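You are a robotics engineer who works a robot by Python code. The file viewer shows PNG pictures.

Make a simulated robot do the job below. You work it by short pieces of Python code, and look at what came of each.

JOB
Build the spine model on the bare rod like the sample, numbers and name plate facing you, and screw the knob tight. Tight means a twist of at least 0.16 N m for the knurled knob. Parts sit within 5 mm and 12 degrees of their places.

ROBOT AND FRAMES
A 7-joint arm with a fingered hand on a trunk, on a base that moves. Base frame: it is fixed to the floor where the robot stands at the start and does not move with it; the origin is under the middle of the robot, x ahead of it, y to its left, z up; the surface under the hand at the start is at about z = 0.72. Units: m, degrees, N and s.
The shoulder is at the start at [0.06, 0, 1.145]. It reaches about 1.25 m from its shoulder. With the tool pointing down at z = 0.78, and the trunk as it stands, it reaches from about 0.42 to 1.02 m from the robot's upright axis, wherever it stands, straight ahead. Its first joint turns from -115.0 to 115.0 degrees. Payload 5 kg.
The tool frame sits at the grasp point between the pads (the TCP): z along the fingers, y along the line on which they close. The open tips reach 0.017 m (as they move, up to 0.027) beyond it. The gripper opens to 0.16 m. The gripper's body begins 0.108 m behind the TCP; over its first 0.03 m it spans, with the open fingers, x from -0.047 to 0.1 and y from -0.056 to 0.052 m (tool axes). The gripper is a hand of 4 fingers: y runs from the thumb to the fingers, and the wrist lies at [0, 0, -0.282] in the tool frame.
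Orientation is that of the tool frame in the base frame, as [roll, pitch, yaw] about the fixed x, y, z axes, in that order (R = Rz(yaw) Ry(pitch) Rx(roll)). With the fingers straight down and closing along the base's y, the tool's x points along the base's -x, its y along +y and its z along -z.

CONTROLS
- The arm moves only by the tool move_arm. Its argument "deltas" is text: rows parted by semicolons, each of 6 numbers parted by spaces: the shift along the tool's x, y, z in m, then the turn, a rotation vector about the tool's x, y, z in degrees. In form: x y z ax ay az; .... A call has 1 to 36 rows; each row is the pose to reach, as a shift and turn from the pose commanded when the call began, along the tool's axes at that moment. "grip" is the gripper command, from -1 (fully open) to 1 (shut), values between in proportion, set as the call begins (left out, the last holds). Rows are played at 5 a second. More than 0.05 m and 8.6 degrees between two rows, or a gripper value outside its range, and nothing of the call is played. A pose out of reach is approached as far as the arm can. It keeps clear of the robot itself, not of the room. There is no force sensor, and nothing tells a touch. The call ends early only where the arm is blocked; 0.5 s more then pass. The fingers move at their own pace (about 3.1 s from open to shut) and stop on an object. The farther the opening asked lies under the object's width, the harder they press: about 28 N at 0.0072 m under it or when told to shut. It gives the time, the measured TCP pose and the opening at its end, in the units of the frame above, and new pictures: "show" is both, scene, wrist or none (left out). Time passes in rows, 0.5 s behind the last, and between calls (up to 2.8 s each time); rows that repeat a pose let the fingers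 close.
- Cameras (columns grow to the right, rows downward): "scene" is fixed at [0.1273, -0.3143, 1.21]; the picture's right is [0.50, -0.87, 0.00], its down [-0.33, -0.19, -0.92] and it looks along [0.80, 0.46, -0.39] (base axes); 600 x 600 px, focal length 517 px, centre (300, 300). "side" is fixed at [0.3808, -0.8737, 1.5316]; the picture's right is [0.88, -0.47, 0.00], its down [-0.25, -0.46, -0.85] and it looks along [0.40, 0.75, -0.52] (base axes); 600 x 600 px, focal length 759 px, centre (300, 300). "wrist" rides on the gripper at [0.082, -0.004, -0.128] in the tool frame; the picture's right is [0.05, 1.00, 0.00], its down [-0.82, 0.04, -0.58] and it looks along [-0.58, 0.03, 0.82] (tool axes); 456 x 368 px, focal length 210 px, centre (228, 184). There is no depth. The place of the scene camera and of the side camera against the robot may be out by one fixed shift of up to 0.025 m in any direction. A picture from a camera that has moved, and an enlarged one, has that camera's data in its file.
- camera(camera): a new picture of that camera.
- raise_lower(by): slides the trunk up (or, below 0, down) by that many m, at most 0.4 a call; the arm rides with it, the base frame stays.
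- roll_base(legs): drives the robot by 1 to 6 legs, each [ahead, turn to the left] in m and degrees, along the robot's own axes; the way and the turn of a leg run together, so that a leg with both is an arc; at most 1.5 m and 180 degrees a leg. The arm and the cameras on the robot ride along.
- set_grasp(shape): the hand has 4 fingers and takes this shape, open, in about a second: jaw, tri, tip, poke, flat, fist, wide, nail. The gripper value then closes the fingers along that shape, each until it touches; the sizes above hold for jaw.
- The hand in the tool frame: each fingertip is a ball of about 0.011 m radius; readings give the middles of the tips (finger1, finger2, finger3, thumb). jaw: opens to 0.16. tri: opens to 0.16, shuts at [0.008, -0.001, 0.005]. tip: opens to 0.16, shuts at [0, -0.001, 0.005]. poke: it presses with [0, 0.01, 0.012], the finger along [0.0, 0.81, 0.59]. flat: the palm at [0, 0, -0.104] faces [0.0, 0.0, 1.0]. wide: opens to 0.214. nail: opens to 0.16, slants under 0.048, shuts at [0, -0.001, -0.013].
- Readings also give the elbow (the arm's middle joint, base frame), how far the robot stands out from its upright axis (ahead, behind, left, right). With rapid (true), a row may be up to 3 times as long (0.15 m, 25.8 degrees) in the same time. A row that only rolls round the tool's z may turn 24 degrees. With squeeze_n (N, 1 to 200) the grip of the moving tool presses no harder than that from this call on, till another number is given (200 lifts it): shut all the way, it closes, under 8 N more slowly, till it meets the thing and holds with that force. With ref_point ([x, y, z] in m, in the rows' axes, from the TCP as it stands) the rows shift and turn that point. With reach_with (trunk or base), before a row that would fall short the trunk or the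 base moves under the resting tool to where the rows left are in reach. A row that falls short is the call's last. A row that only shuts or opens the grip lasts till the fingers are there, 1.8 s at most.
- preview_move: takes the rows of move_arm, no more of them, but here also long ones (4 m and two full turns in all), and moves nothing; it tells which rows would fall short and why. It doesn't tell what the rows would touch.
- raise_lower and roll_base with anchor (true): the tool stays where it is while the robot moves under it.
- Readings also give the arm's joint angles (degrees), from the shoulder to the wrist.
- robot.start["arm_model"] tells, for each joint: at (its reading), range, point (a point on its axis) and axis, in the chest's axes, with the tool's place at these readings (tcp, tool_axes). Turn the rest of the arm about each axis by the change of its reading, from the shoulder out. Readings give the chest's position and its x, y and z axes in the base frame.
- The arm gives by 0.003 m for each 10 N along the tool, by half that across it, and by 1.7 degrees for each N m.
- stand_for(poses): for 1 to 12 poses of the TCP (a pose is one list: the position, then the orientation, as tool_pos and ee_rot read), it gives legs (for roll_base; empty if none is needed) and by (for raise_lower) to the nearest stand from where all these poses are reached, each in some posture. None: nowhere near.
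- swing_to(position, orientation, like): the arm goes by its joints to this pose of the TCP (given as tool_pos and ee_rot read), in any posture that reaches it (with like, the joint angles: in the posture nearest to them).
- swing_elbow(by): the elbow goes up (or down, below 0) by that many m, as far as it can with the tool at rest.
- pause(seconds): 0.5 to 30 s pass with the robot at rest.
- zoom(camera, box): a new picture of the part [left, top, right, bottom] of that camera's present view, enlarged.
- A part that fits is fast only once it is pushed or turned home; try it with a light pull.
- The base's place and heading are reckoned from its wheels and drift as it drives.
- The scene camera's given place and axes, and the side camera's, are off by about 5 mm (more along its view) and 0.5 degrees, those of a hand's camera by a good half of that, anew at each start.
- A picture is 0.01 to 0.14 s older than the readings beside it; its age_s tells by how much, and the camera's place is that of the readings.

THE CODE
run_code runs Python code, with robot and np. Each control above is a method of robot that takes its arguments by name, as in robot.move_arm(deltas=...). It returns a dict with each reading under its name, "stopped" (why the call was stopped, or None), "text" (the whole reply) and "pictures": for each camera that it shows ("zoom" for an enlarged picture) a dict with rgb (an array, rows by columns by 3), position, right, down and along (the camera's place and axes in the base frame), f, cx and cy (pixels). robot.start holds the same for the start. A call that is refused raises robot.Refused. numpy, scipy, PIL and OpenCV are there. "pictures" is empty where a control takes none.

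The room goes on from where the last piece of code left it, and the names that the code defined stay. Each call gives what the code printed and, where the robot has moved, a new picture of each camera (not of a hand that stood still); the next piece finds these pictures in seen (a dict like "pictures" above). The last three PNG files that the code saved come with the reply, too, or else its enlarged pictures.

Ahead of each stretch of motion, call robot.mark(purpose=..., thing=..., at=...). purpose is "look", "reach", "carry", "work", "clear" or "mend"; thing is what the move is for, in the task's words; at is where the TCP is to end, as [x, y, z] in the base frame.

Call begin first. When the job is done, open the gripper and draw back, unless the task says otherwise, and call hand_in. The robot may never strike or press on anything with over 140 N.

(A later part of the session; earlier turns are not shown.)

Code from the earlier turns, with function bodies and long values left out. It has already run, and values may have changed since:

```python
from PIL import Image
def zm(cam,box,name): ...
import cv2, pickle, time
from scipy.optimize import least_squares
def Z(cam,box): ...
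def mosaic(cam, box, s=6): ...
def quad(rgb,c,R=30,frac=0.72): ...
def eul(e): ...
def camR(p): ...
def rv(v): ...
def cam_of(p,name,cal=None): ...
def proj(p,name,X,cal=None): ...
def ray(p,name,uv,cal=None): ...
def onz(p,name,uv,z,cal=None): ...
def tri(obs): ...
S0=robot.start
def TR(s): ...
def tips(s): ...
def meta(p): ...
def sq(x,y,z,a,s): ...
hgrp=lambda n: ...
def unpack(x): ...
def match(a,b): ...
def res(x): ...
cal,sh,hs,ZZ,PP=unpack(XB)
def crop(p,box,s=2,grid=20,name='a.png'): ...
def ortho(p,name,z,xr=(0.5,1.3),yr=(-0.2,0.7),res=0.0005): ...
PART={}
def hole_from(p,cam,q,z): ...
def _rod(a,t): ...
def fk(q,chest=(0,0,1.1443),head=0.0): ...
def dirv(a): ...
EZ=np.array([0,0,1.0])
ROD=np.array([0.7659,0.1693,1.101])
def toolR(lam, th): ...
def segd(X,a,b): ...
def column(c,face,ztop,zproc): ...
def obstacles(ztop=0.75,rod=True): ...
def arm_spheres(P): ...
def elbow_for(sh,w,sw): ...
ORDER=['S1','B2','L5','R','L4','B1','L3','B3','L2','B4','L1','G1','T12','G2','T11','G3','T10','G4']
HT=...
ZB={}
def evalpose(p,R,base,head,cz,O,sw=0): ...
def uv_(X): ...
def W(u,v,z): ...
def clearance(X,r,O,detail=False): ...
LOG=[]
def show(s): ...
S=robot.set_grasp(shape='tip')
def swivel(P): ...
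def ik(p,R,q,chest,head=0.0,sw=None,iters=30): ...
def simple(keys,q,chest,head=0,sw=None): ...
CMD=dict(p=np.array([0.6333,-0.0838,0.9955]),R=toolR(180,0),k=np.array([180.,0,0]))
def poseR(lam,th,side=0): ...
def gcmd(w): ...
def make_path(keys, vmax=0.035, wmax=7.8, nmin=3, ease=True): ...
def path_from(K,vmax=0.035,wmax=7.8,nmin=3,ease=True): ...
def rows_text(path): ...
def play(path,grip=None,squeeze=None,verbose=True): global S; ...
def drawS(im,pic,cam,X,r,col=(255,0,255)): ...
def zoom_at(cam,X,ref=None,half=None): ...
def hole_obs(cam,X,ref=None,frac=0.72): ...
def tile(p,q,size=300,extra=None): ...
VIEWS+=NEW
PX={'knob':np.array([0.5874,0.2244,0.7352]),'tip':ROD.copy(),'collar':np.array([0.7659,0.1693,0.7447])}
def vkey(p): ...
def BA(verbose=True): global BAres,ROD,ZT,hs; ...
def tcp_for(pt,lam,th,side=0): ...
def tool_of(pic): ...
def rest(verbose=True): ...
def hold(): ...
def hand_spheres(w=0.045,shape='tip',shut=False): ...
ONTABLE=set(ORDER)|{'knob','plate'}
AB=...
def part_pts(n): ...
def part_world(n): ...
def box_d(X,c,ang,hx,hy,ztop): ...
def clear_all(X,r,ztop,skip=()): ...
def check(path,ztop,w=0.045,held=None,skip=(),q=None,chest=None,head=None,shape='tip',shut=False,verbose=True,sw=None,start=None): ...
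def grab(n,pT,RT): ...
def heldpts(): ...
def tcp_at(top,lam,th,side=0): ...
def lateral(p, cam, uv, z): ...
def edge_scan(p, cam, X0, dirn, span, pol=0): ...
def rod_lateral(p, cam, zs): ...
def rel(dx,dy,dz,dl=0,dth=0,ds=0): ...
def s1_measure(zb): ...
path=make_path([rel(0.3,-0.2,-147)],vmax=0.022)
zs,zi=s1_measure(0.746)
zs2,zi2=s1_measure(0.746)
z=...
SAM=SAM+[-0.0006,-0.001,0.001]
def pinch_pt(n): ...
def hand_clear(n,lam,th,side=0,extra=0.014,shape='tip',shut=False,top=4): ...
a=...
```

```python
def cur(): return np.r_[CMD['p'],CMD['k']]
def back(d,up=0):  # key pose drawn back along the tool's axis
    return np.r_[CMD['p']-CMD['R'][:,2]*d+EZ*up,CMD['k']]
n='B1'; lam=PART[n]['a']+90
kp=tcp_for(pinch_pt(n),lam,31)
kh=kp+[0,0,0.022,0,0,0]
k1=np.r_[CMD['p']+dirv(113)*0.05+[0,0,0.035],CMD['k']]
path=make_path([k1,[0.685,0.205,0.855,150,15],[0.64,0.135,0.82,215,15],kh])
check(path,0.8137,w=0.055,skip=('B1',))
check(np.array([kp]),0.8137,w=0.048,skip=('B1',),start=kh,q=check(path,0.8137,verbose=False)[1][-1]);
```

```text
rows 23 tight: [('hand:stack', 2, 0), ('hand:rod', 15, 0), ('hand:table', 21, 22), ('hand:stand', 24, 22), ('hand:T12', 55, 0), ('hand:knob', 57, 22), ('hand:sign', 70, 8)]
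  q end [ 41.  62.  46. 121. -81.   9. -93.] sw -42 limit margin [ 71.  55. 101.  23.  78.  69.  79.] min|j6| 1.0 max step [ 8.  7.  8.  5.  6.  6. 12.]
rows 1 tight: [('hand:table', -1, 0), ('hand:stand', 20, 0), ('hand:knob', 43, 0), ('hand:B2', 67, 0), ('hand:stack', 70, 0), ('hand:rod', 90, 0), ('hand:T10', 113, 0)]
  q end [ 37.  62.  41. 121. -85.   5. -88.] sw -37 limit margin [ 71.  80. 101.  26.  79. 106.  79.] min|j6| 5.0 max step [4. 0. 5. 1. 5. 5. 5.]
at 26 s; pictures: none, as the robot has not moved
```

```python
for th in (0,8,15):
    kp=tcp_for(pinch_pt(n),lam,th); kh=kp+[0,0,0.022,0,0,0]
    path=make_path([k1,[0.685,0.205,0.855,150,8],[0.64,0.135,0.82,215,th/2],kh])
    b,qs,_=check(path,0.8137,w=0.055,skip=('B1',))
    K=np.array([kh,[0.645,0.117,0.9,225,th/2,0],[0.68,0.14,1.1,160,th/2,0],[0.7655,0.168,1.12,113,th,0],[0.7655,0.168,1.07,113,th,0],[0.7655,0.168,1.01,113,31,0],[0.7655,0.168,0.83,113,31,0]])
    check(path_from(K),0.8137,w=0.034,skip=('B1','stack'),q=qs[-1],start=kh);
```

```text
rows 23 tight: [('hand:stack', 2, 0), ('hand:rod', 15, 0), ('hand:table', 21, 22), ('hand:stand', 23, 22), ('hand:knob', 40, 22), ('hand:T12', 55, 0), ('hand:sbase', 71, 2)]
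  q end [ 20.  55.  39. 113. -62.  36. -95.] sw -32 limit margin [ 80.  59. 108.  33. 102.  69.  77.] min|j6| 32.0 max step [6. 3. 5. 5. 3. 5. 9.]
rows 32 tight: [('hand:rod', -5, 17), ('hand:table', 28, 0), ('hand:stand', 33, 0), ('hand:knob', 44, 0), ('hand:T12', 76, 31), ('arm:rod', 82, 31), ('hand:B2', 88, 0)]
  q end [-18.  52.  10.  94. -54.  51.  43.] sw -8 limit margin [ 86.  45.  98.  33. 102.  49.  77.] min|j6| 36.0 max step [5. 3. 4. 3. 7. 3. 7.]
rows 23 tight: [('hand:stack', 2, 0), ('hand:rod', 15, 0), ('hand:table', 21, 22), ('hand:stand', 23, 22), ('hand:knob', 44, 22), ('hand:T12', 55, 0), ('hand:sbase', 71, 2)]
  q end [ 24.  55.  40. 116. -64.  28. -96.] sw -33 limit margin [ 80.  59. 107.  30. 100.  69.  76.] min|j6| 28.0 max step [6. 3. 5. 5. 3. 5. 9.]
rows 31 tight: [('hand:rod', -5, 17), ('hand:table', 28, 0), ('hand:stand', 33, 0), ('hand:knob', 49, 0), ('hand:T12', 76, 30), ('arm:rod', 81, 30), ('hand:B2', 87, 0)]
  q end [-16.  52.  12.  94. -56.  52.  44.] sw -10 limit margin [ 84.  43.  97.  30. 100.  49.  76.] min|j6| 28.0 max step [5. 3. 4. 4. 7. 3. 8.]
rows 23 tight: [('hand:stack', 2, 0), ('hand:rod', 15, 0), ('hand:table', 21, 22), ('hand:stand', 24, 22), ('hand:knob', 48, 22), ('hand:T12', 55, 0), ('hand:sbase', 71, 2)]
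  q end [ 28.  56.  41. 118. -67.  20. -96.] sw -34 limit margin [ 81.  58. 106.  28.  97.  69.  76.] min|j6| 20.0 max step [6. 3. 5. 4. 3. 5. 9.]
rows 30 tight: [('hand:rod', -6, 17), ('hand:table', 28, 0), ('hand:stand', 33, 0), ('hand:knob', 52, 0), ('hand:T12', 76, 29), ('arm:rod', 80, 29), ('hand:B2', 86, 0)]
  q end [-15.  52.  14.  94. -57.  53.  44.] sw -11 limit margin [82. 42. 96. 28. 97. 48. 76.] min|j6| 20.0 max step [5. 4. 4. 4. 7. 4. 8.]
at 26 s; pictures: none, as the robot has not moved
```

```python
th=12
kp=tcp_for(pinch_pt(n),lam,th); kh=kp+[0,0,0.022,0,0,0]
path=make_path([k1,[0.685,0.205,0.855,150,10],[0.64,0.135,0.82,215,6],kh])
robot.mark(purpose='reach',thing='blue disc',at=list(kp[:3]))
play(path,grip=gcmd(0.05))
pT,RT,ref=rest()
pw,qw=hole_obs('wrist',PART[n]['c'],ref); c,a=hole_from(pw,'wrist',qw,PART[n]['c'][2]); print('hole seen',c-PART[n]['c'],a,'in tool',RT.T@(c-pT),'wanted',CMD['R'].T@(PART[n]['c']-CMD['p']))
zs=zoom_at('scene',PART[n]['c']+[0,0,0.02],S0['pictures']['scene']); zi=zoom_at('side',PART[n]['c']+[0,0,0.02],S0['pictures']['side'])
for z_,cam in((zs,'scene'),(zi,'side')):
    z_['rgb']=z_['rgb'].copy(); drawS(z_['rgb'],z_,cam,pT+np.array(S['fingertips'])@RT.T,[0.011,0.011,0.011,0.013])
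Image.fromarray(np.hstack([zs['rgb'],zi['rgb']])).save('a.png')
```

```text
t 31.1 pos [0.644, 0.1168, 0.7567] rot [179.9, 12.1, -112.9] open 0.0489 stopped None
 q [26.9, 55.8, 40.8, 117.1, -65.8, 23.4, -96.3] elbow [0.4589, -0.168, 1.3998] chest [0.0005, -0.0002, 1.1444] base [-0.0004, -0.0001, -0.1]
 tips [[0.0296, 0.1244, -0.0147], [-0.0007, 0.036, 0.0069], [-0.0303, 0.125, -0.0131], [0.0003, -0.0378, 0.0036]]
 err mm [-0.0785  0.5546 -1.6907] deg [0.1303 0.051  0.2077] rows 23 swivel -33.4
rest err mm [-0.4052  1.3127  0.1514] deg [ 0.2328 -0.139   0.2116]
hole seen [-0.0019  0.0002  0.    ] -22.232603481736955 in tool [0.0065 0.0005 0.0268] wanted [ 0.0047 -0.0005  0.0271]
at 31 s; pictures: scene, wrist, side, a.png
```

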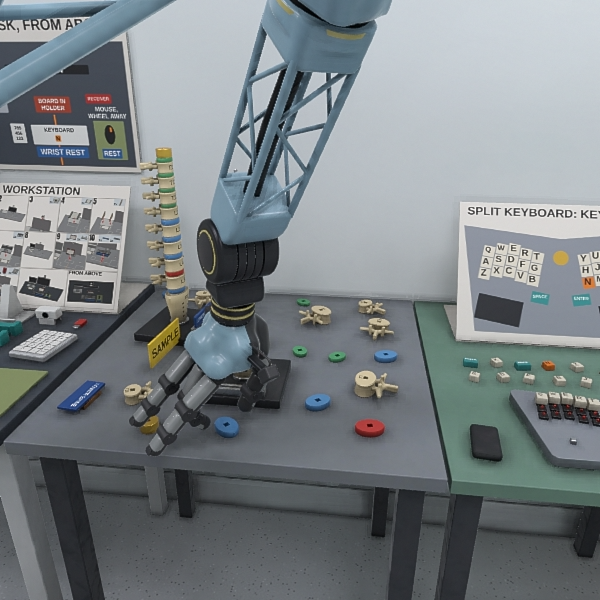

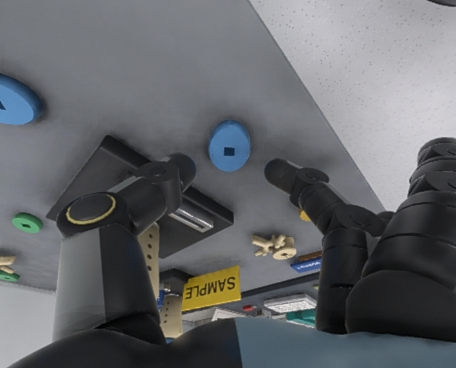

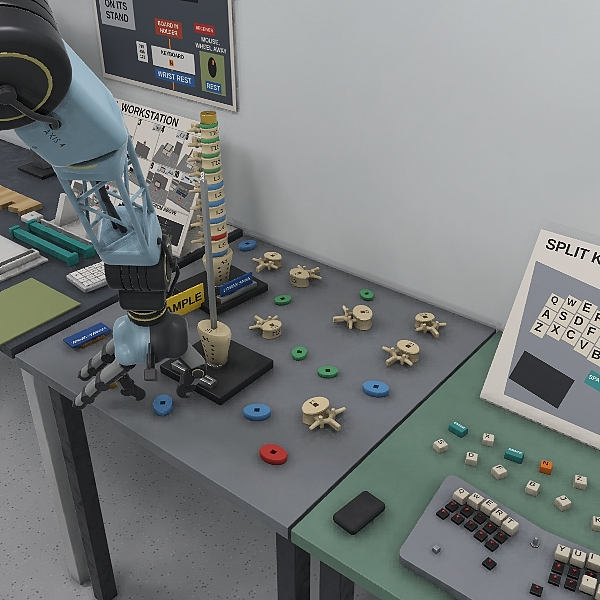

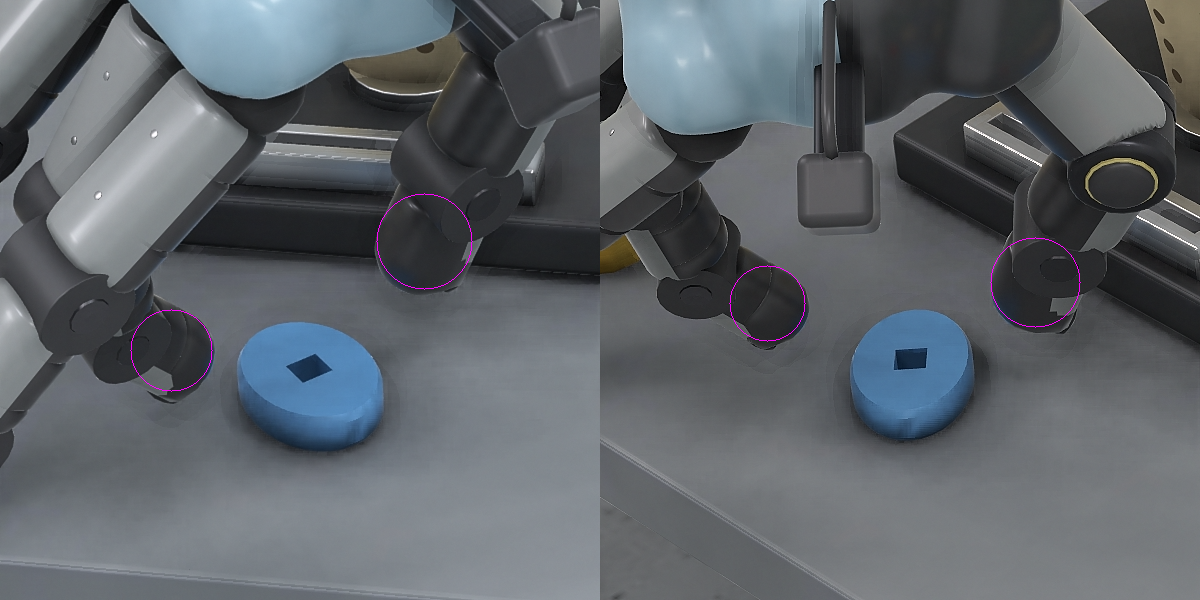

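```python
d=CMD['R']@np.array([0.0012,0.0007,0]); d[2]=0
kp2=kp+np.r_[d+[0,0,0.001],0,0,0]
play(make_path([kp2],vmax=0.012))
pT,RT,ref=rest()
pw,qw=hole_obs('wrist',PART[n]['c'],ref); c,a=hole_from(pw,'wrist',qw,PART[n]['c'][2]); print('hole seen',c-PART[n]['c'],a,'in tool',RT.T@(c-pT))
def pair(X,name='a.png',half=None,tipsdraw=False,wrist=None):
    zs=zoom_at('scene',X,S0['pictures']['scene'],half); zi=zoom_at('side',X,S0['pictures']['side'],half)
    ims=[zs['rgb'].copy(),zi['rgb'].copy()]
    if tipsdraw:
        for im,z_,cam in zip(ims,(zs,zi),('scene','side')): drawS(im,z_,cam,pT+np.array(S['fingertips'])@RT.T,[0.011,0.011,0.011,0.013])
    if wrist is not None: ims.append(cv2.resize(Z('wrist',wrist)['rgb'],(743,600),interpolation=cv2.INTER_CUBIC))
    Image.fromarray(np.hstack(ims)).save(name); return zs,zi
pair(PART[n]['c'],tipsdraw=True,wrist=[152,112,304,234]);
```

```text
t 32.0 pos [0.6437, 0.1166, 0.74] rot [179.9, 12.1, -113.0] open 0.0492 stopped None
 q [25.3, 56.9, 38.5, 116.7, -67.6, 21.6, -94.7] elbow [0.4659, -0.1633, 1.3909] chest [0.0003, -0.0004, 1.1446] base [-0.0004, -0.0001, -0.1]
 tips [[0.0296, 0.1244, -0.0147], [-0.0007, 0.036, 0.0069], [-0.0303, 0.125, -0.0131], [0.0003, -0.0378, 0.0036]]
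 err mm [0.7257 1.1598 2.6093] deg [0.1303 0.0509 0.1077] rows 4 swivel -32.4
rest err mm [-0.5685  1.0017  3.3189] deg [ 0.2561 -0.1795  0.1213]
hole seen [-0.0026 -0.0005  0.    ] -22.62731902017692 in tool [0.0021 0.0001 0.0096]
at 32 s; pictures: scene, wrist, side, a.png
```

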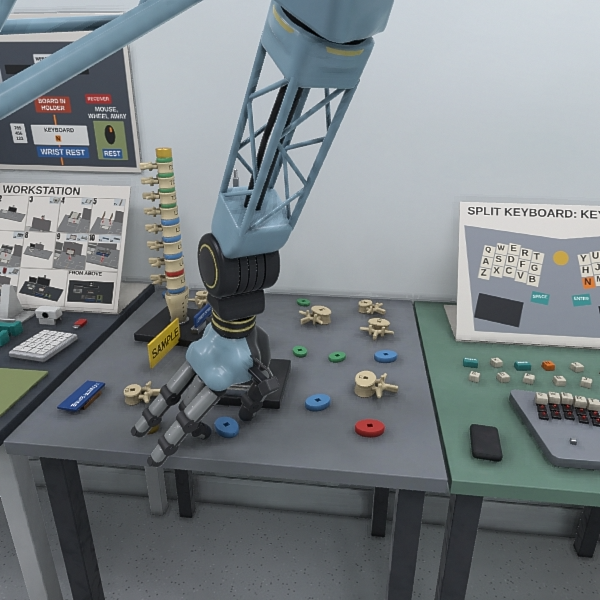

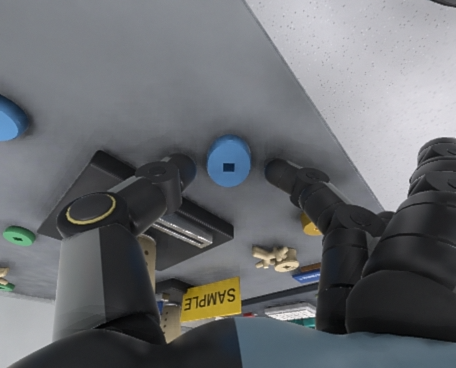

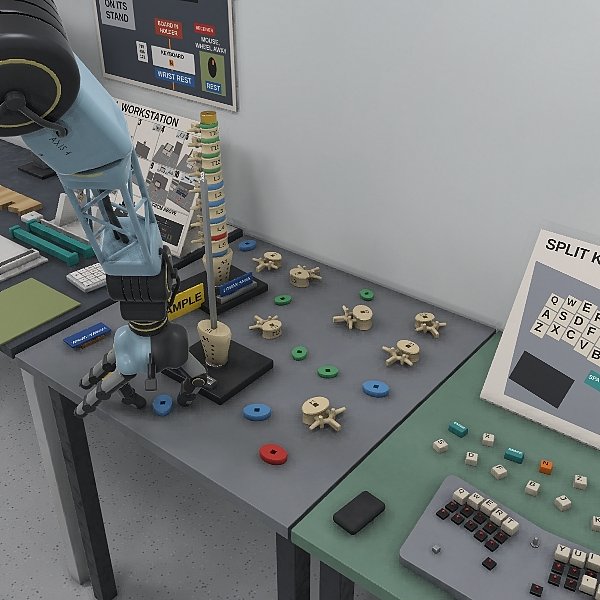

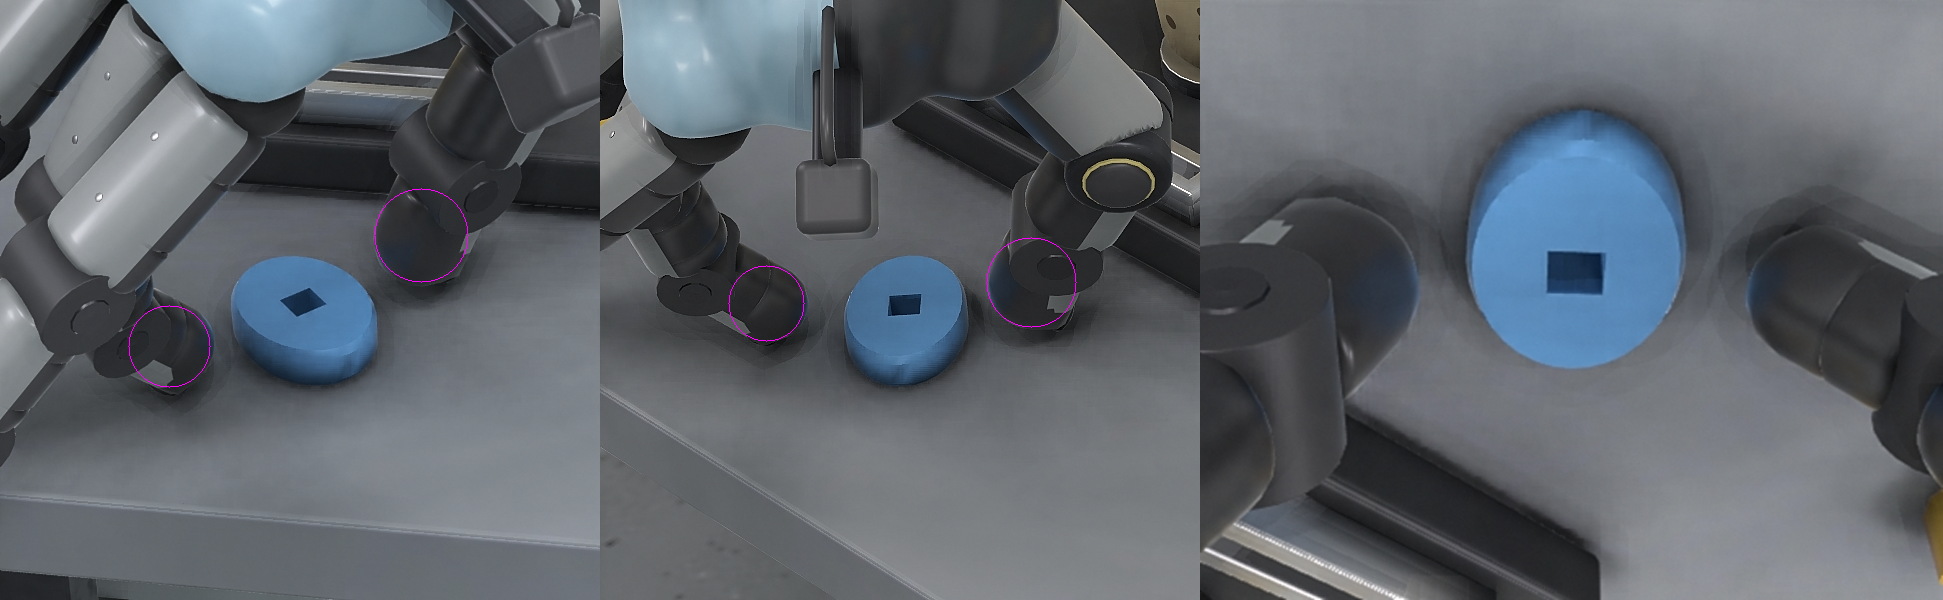

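```python
play(np.array([rel(0,0,1.5)]),grip=gcmd(0.026),squeeze=7)
pT,RT,ref=rest()
pw,qw=hole_obs('wrist',PART[n]['c'],ref); c,a=hole_from(pw,'wrist',qw,PART[n]['c'][2]); print('hole seen',c-PART[n]['c'],a,'in tool',RT.T@(c-pT))
pair(PART[n]['c'],tipsdraw=False,wrist=[152,112,304,234]);
def pnp(p,cam,q,c0,R0):
    B=sq(0,0,0,0,hs)
    def f(x):
        uv=proj(p,cam,c0+x[:3]+B@(rv(x[3:])@R0).T); return (uv-match(uv,q)).ravel()
    s=least_squares(f,np.zeros(6),x_scale=0.001); return c0+s.x[:3],rv(s.x[3:])@R0,np.sqrt(np.mean(s.fun**2))
c,Rp,e=pnp(pw,'wrist',qw,c,rv(np.radians([0,0,PART[n]['a']]))); print(RT.T@(c-pT),Rp[:,2],e)
```

```text
t 32.7 pos [0.644, 0.1158, 0.7399] rot [-179.9, 12.3, -112.8] open 0.0372 stopped None
 q [25.2, 56.7, 38.3, 116.7, -67.8, 21.4, -94.5] elbow [0.4678, -0.1619, 1.391] chest [0.0005, -0.0003, 1.1444] base [-0.0004, -0.0001, -0.1]
 tips [[0.0296, 0.1244, -0.0147], [-0.0002, 0.0274, 0.0058], [-0.0303, 0.125, -0.0131], [-0.0002, -0.031, 0.0041]]
 err mm [1.0257 0.3598 1.0093] deg [ 0.2382 -0.207   0.2658] rows 1 swivel -32.1
rest err mm [-0.027  0.736  1.451] deg [ 0.1522 -0.3477  0.1636]
hole seen [-0.0023 -0.0009  0.    ] -20.97682831305468 in tool [0.0021 0.0003 0.0092]
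[0.0005 0.0004 0.0119] [ 0.0509 -0.0602  0.9969] 1.5933249224931865
at 33 s; pictures: scene, wrist, side, a.png
```

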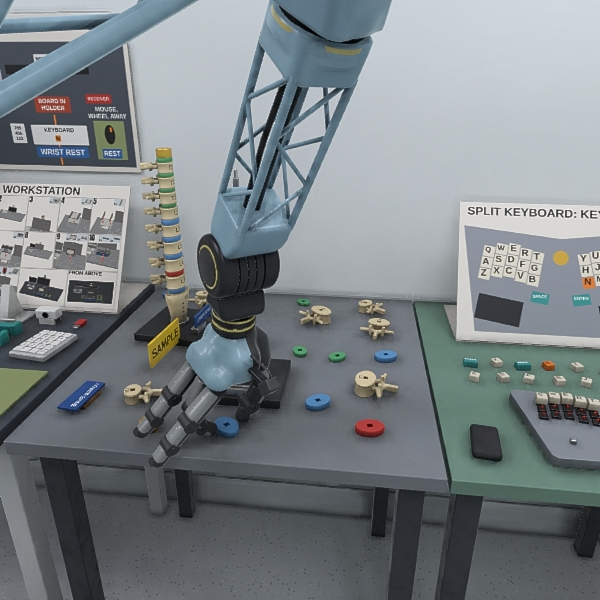

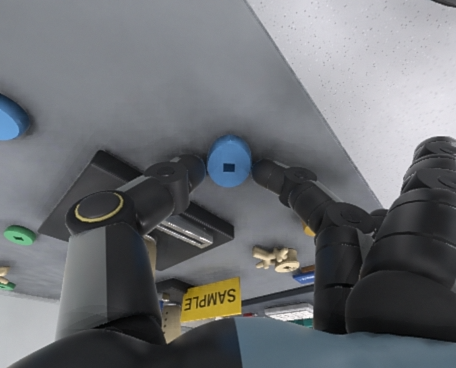

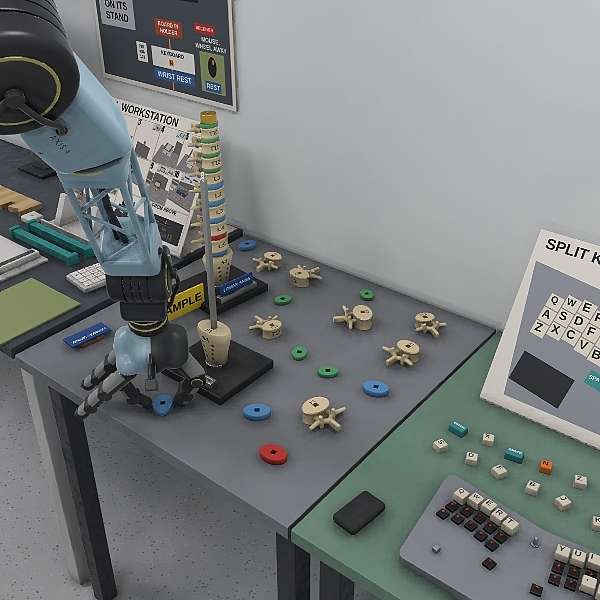

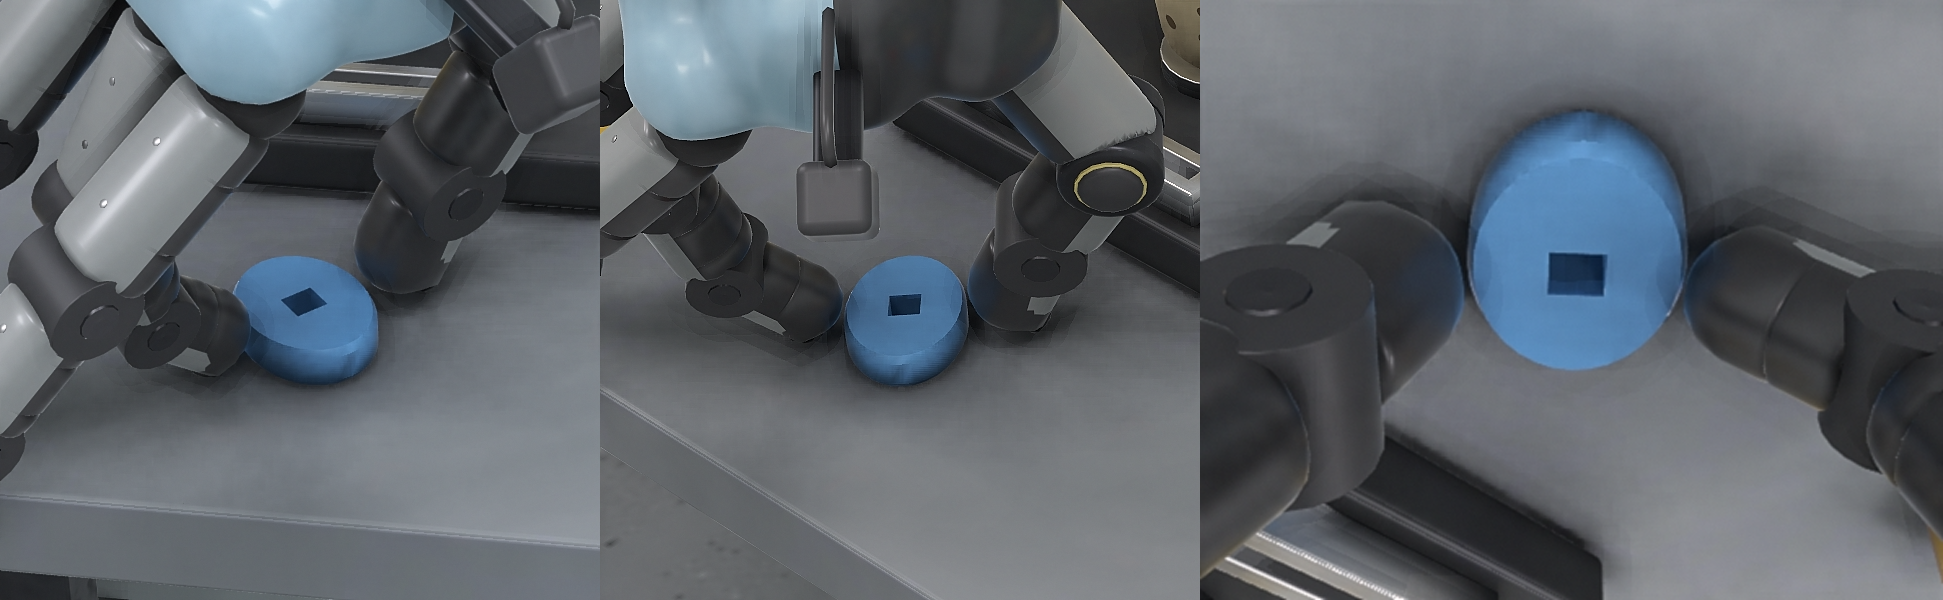

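```python
robot.mark(purpose='carry',thing='blue disc',at=[0.766,0.168,0.826])
play(np.array([rel(0,0,0),rel(0,0,3),rel(0,0,10),rel(0,0,20),rel(0,0,30)]))
pT,RT,ref=rest()
pair(PART[n]['c']+[0,0,0.025],tipsdraw=False,wrist=[152,112,304,234]);
```

```text
t 34.4 pos [0.6416, 0.1166, 0.767] rot [179.9, 12.2, -113.0] open 0.0309 stopped None
 q [27.5, 54.7, 41.6, 117.7, -64.6, 23.9, -97.1] elbow [0.452, -0.1702, 1.4089] chest [0.0007, -0.0002, 1.1444] base [-0.0004, -0.0001, -0.1]
 tips [[0.0301, 0.1064, -0.0015], [-0.0004, 0.0238, 0.0068], [-0.0301, 0.1132, -0.0054], [0.0011, -0.0281, 0.0032]]
 err mm [-1.3743  1.1598 -1.8907] deg [0.2223 0.0117 0.1078] rows 5 swivel -33.4
rest err mm [-1.2023  1.8457  0.1549] deg [ 0.1427 -0.0794  0.2059]
at 34 s; pictures: scene, wrist, side, a.png
```

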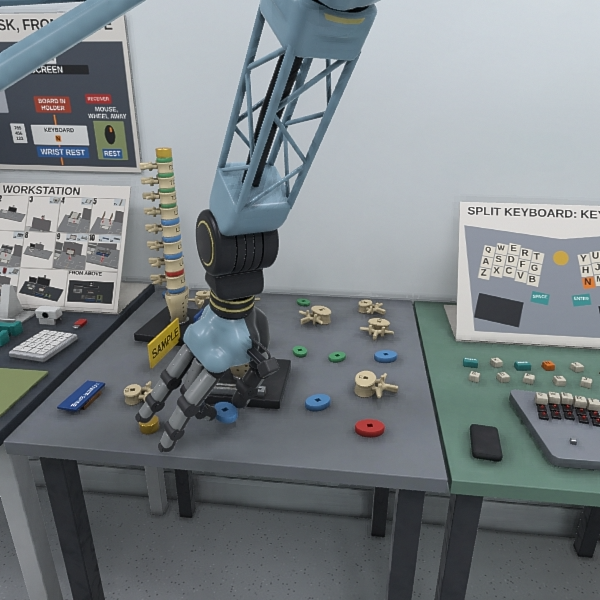

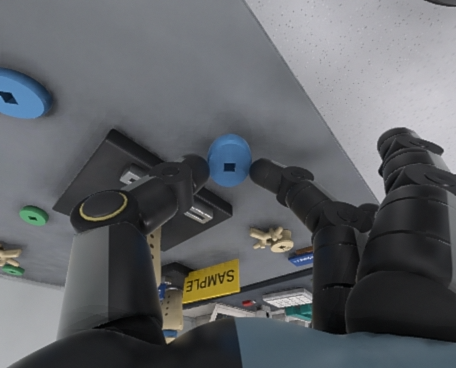

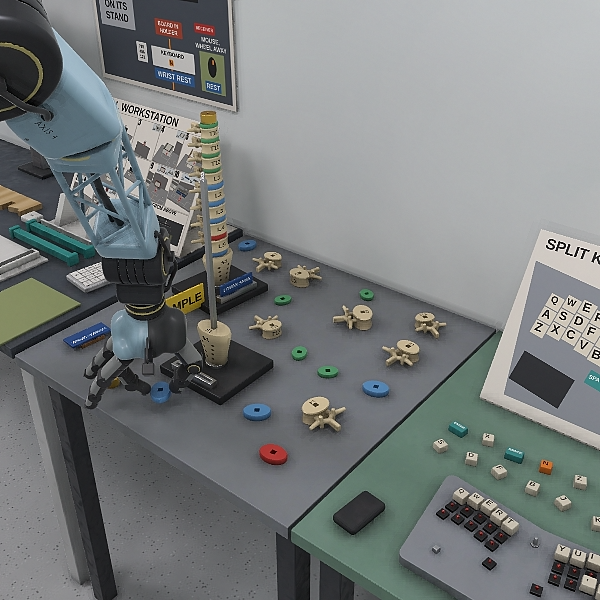

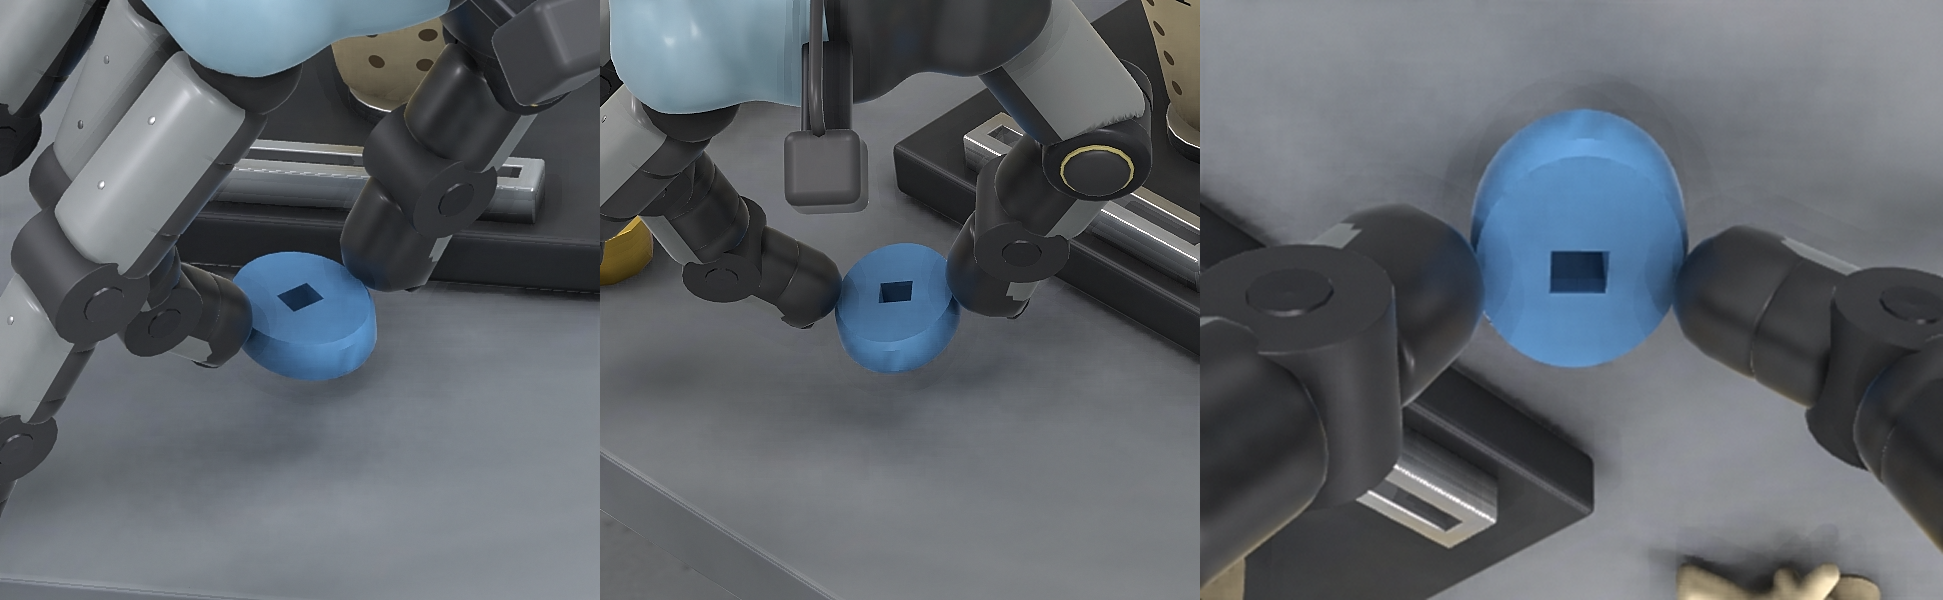

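```python
HELD=dict(n='B1',t=np.array([0.0021,0.0003,0.0092]),R=poseR(lam,th).T@rv(np.radians([0,0,PART['B1']['a']]))); ONTABLE.discard('B1')
kh=tcp_at(ROD+[0,0,0.011+0.005],113.07,th)
path=make_path([np.r_[CMD['p']+[0.002,0.002,0.07],lam-8,th,0],[0.668,0.135,1.07,170,th,0],np.r_[kh[:3]+[-0.025,-0.008,0.03],122,th,0],np.r_[kh[:3]+[0,0,0.012],kh[3:]],kh])
b,qs,_=check(path,0.8137,w=0.032,held=heldpts(),shut=True)
if min(v[0] for v in b.values())>-0.002: play(path)
pT,RT,ref=rest()
zs,zi=pair(ROD+[0,0,0.01],half=0.8,wrist=[152,92,304,214])
```

```text
rows 21 tight: [('part:rod', -1, 20), ('hand:rod', 16, 20), ('part:table', 35, 0), ('hand:table', 39, 0), ('hand:stand', 40, 0), ('part:stand', 46, 0), ('hand:knob', 49, 0)]
  q end [  2.  32.  30.  86. -30.  69.  12.] sw -16 limit margin [81. 39. 97. 27. 99. 45. 75.] min|j6| 24.0 max step [3. 4. 2. 4. 4. 4. 7.]
t 39.1 pos [0.7648, 0.1688, 1.1262] rot [-180.0, 11.9, 113.0] open 0.0271 stopped None
 q [2.3, 32.0, 29.9, 85.9, -29.4, 68.6, 12.4] elbow [0.3569, 0.0117, 1.5497] chest [0.0007, -0.0003, 1.1443] base [-0.0004, -0.0001, -0.1]
 tips [[0.0298, 0.1243, -0.0143], [-0.0004, 0.0238, 0.0068], [-0.03, 0.1214, -0.0126], [0.0004, -0.0245, 0.0042]]
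 err mm [-0.507   0.7227 -1.0546] deg [ 0.092   0.0391 -0.07  ] rows 21 swivel -16.3
rest err mm [-1.291   0.961   0.0658] deg [-0.0304  0.0962  0.0408]
at 39 s; pictures: scene, wrist, side, a.png
```

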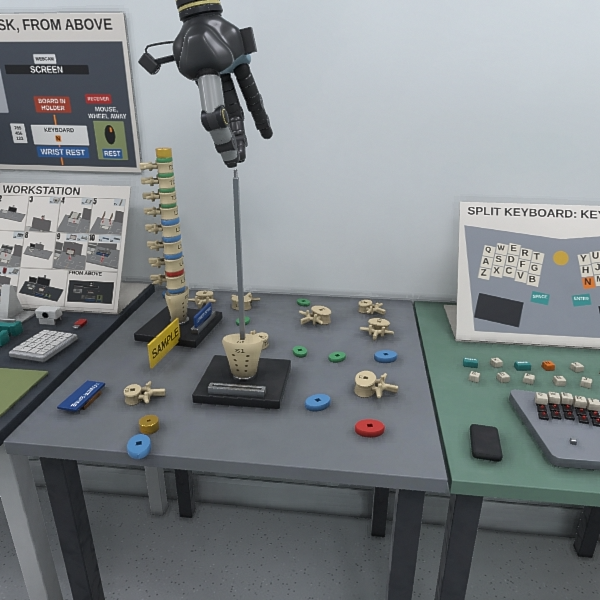

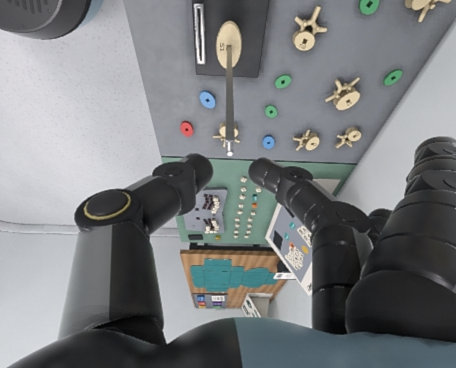

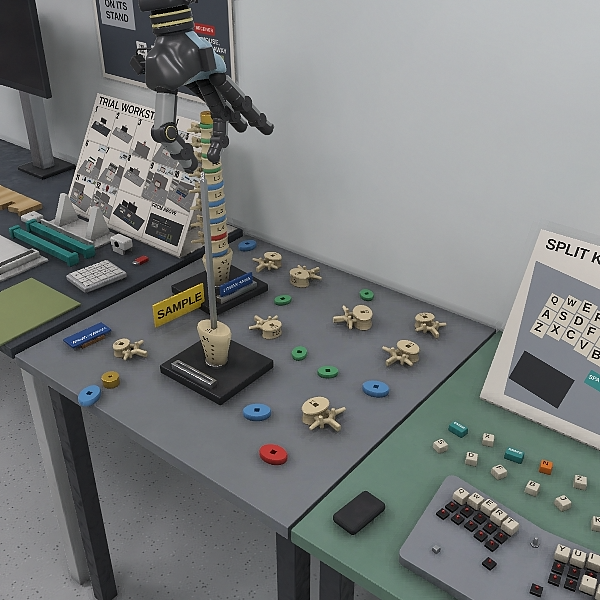

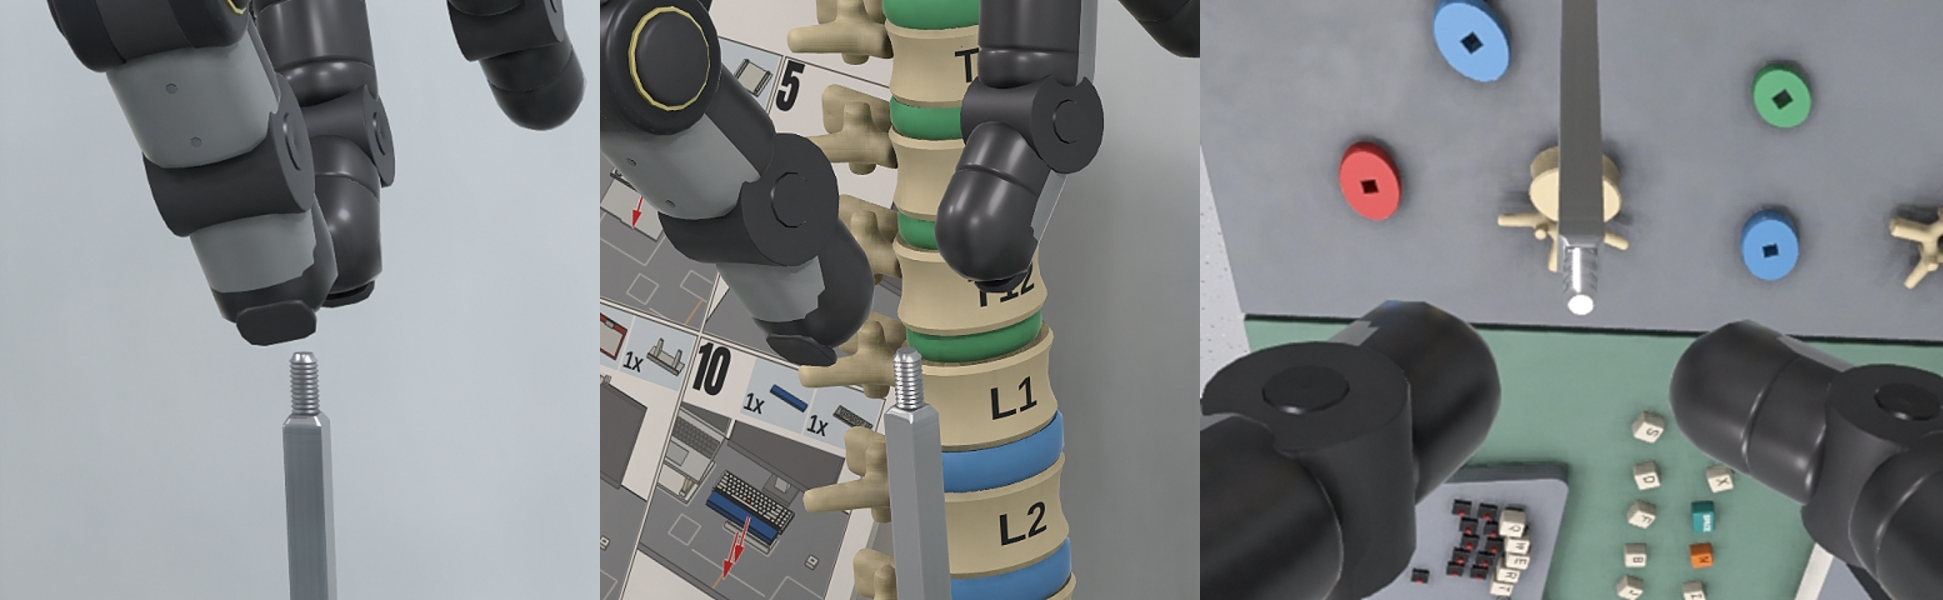

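```python
a=Z('scene',[95,385,195,485]); b=Z('side',[50,340,150,440])
Image.fromarray(np.hstack([a['rgb'],b['rgb']])).save('a.png')
print(proj(a,'scene',PX['knob']),proj(b,'side',PX['knob']),proj(a,'scene',PART['T10']['c']),proj(b,'side',PART['T10']['c']))
```

```text
[[322.5598 211.3069]] [[361.5476 217.6462]] [[224.9377  28.6908]] [[428.2762  22.6133]]
at 39 s; pictures: a.png
```

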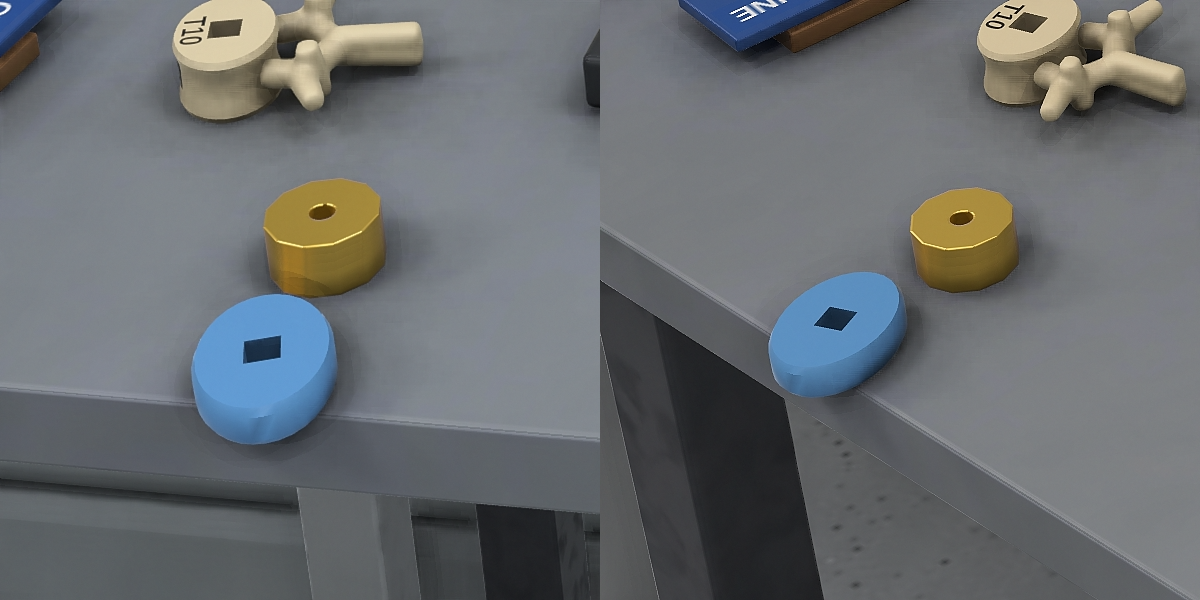

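```python
qa=quad(a['rgb'],(262,349),34); qb=quad(b['rgb'],(235,319),34)
X,r=tri([(a,'scene',qa.mean(0)),(b,'side',qb.mean(0))]); print(X,r,uv_(X),hole_from(a,'scene',qa,0.731),hole_from(b,'side',qb,0.731))
print('edge',uv_(onz(a,'scene',[(20,390),(580,437)],0.72)),uv_(onz(b,'side',[(20,242),(480,540)],0.72)))
print('major axis',uv_(onz(a,'scene',[(250,407),(277,295)],0.731)))
robot.mark(purpose='mend',thing='blue disc',at=list(X))
S=robot.set_grasp(shape='nail'); LOG.append(S); show(S)
```

```text
[0.5433 0.2014 0.731 ] [np.float64(7.481324414771919e-05), np.float64(7.481324414757723e-05)] [[ 0.5788 -0.0276  0.731 ]] (array([0.5433, 0.2013, 0.731 ]), np.float64(-45.49831897892347)) (array([0.5434, 0.2016, 0.731 ]), np.float64(-45.152755747815526))
edge [[ 0.5698  0.0322  0.72  ]
 [ 0.5697 -0.1102  0.72  ]] [[ 0.57    0.0641  0.72  ]
 [ 0.5672 -0.144   0.72  ]]
major axis [[ 0.5579 -0.0333  0.731 ]
 [ 0.5997 -0.0228  0.731 ]]
t 40.1 pos [0.7647, 0.1691, 1.1266] rot [179.9, 11.9, 113.1] open 0.1588 stopped None
 q [2.3, 32.0, 30.0, 85.9, -29.4, 68.5, 12.3] elbow [0.3593, 0.0063, 1.5495] chest [0.0006, -0.0002, 1.1442] base [-0.0004, -0.0001, -0.1]
 tips [[0.0301, 0.1236, -0.0151], [0.0002, 0.0859, 0.0087], [-0.0305, 0.125, -0.0151], [-0.0001, -0.0895, 0.0053]]
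at 40 s; pictures: scene, wrist, side
```

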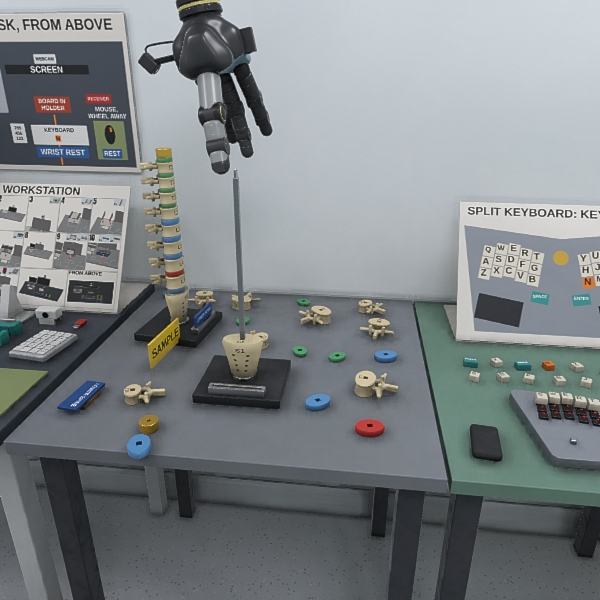

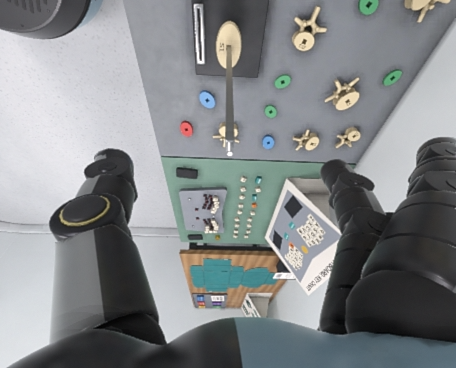

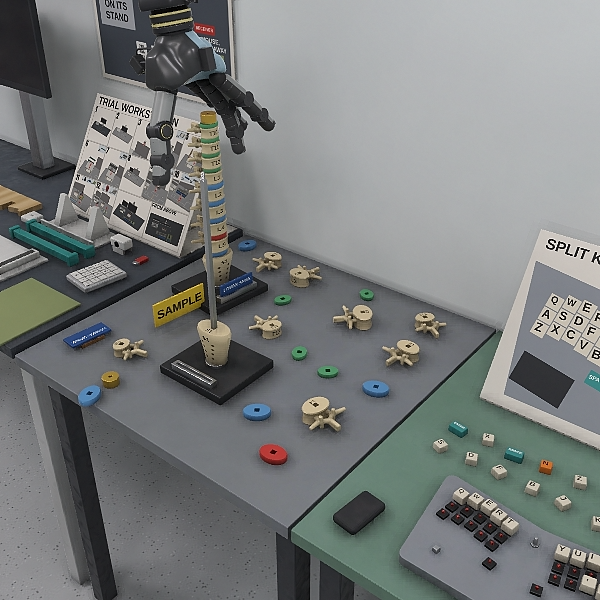

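```python
PART['B1']=dict(c=np.array([0.5433,0.2014,0.731]),a=134.7); ONTABLE.add('B1')
VIEWS=[v for v in VIEWS if v[2]!='B1']+[(meta(a),'scene','B1',qa),(meta(b),'side','B1',qb)]
n='B1'; lam=224.7
kh=np.r_[PART[n]['c'][:2],0.758,lam,0,0]
path=make_path([np.r_[CMD['p']+dirv(113)*0.045+[0,0,0.015],115,9,0],[0.63,0.215,1.04,160,3,0],[0.548,0.202,0.84,218,0,0],kh])
b_,qs,_=check(path,0.8137,w=0.12,skip=('B1',))
b_,qs,_=check(path,0.8137,w=0.05,skip=('B1',))
```

```text
rows 20 tight: [('hand:table', 21, 19), ('hand:knob', 49, 19), ('hand:rod', 58, 0), ('hand:plate', 73, 19), ('hand:ltable', 78, 19), ('hand:stand', 83, 19), ('hand:sample', 105, 2)]
  q end [  7.  50.  35. 123. -67.  29. -54.] sw -27 limit margin [ 95.  45.  99.  23.  97.  45. 115.] min|j6| 29.0 max step [3. 3. 3. 5. 5. 4. 6.]
rows 20 tight: [('hand:table', 21, 19), ('hand:knob', 26, 19), ('hand:rod', 26, 0), ('hand:plate', 73, 19), ('hand:ltable', 78, 19), ('hand:stand', 91, 19), ('hand:T10', 92, 19)]
  q end [  7.  50.  35. 123. -67.  29. -54.] sw -27 limit margin [ 95.  45.  99.  23.  97.  45. 115.] min|j6| 29.0 max step [3. 3. 3. 5. 5. 4. 6.]
at 40 s; pictures: none, as the robot has not moved
```

```python
play(path,grip=gcmd(0.044),squeeze=5)
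pT,RT,ref=rest()
pw,qw=hole_obs('wrist',PART[n]['c'],ref); c,a_=hole_from(pw,'wrist',qw,PART[n]['c'][2]); print('hole seen',c-PART[n]['c'],a_,'in tool',RT.T@(c-pT))
zs,zi=pair(PART[n]['c']+[0,0,0.015],tipsdraw=True,wrist=[152,112,304,234]);
```

```text
t 44.5 pos [0.5422, 0.2018, 0.7574] rot [179.8, 0.2, -135.4] open 0.0427 stopped None
 q [6.5, 50.3, 34.3, 123.2, -66.7, 28.0, -53.5] elbow [0.468, -0.0228, 1.4385] chest [0.0003, -0.0007, 1.1441] base [-0.0004, -0.0001, -0.1]
 tips [[0.0302, 0.1236, -0.0134], [0.0003, 0.0329, -0.0119], [-0.0299, 0.1243, -0.0137], [-0.0006, -0.036, -0.0146]]
 err mm [-1.1  0.4 -0.6] deg [ 0.2828 -0.0017 -0.0997] rows 20 swivel -26.3
rest err mm [-0.4954  0.1007 -1.6462] deg [ 0.0868 -0.1678 -0.1661]
hole seen [-0.0027 -0.002   0.    ] -45.46100708669607 in tool [0.0032 0.0001 0.0253]
at 45 s; pictures: scene, wrist, side, a.png
```

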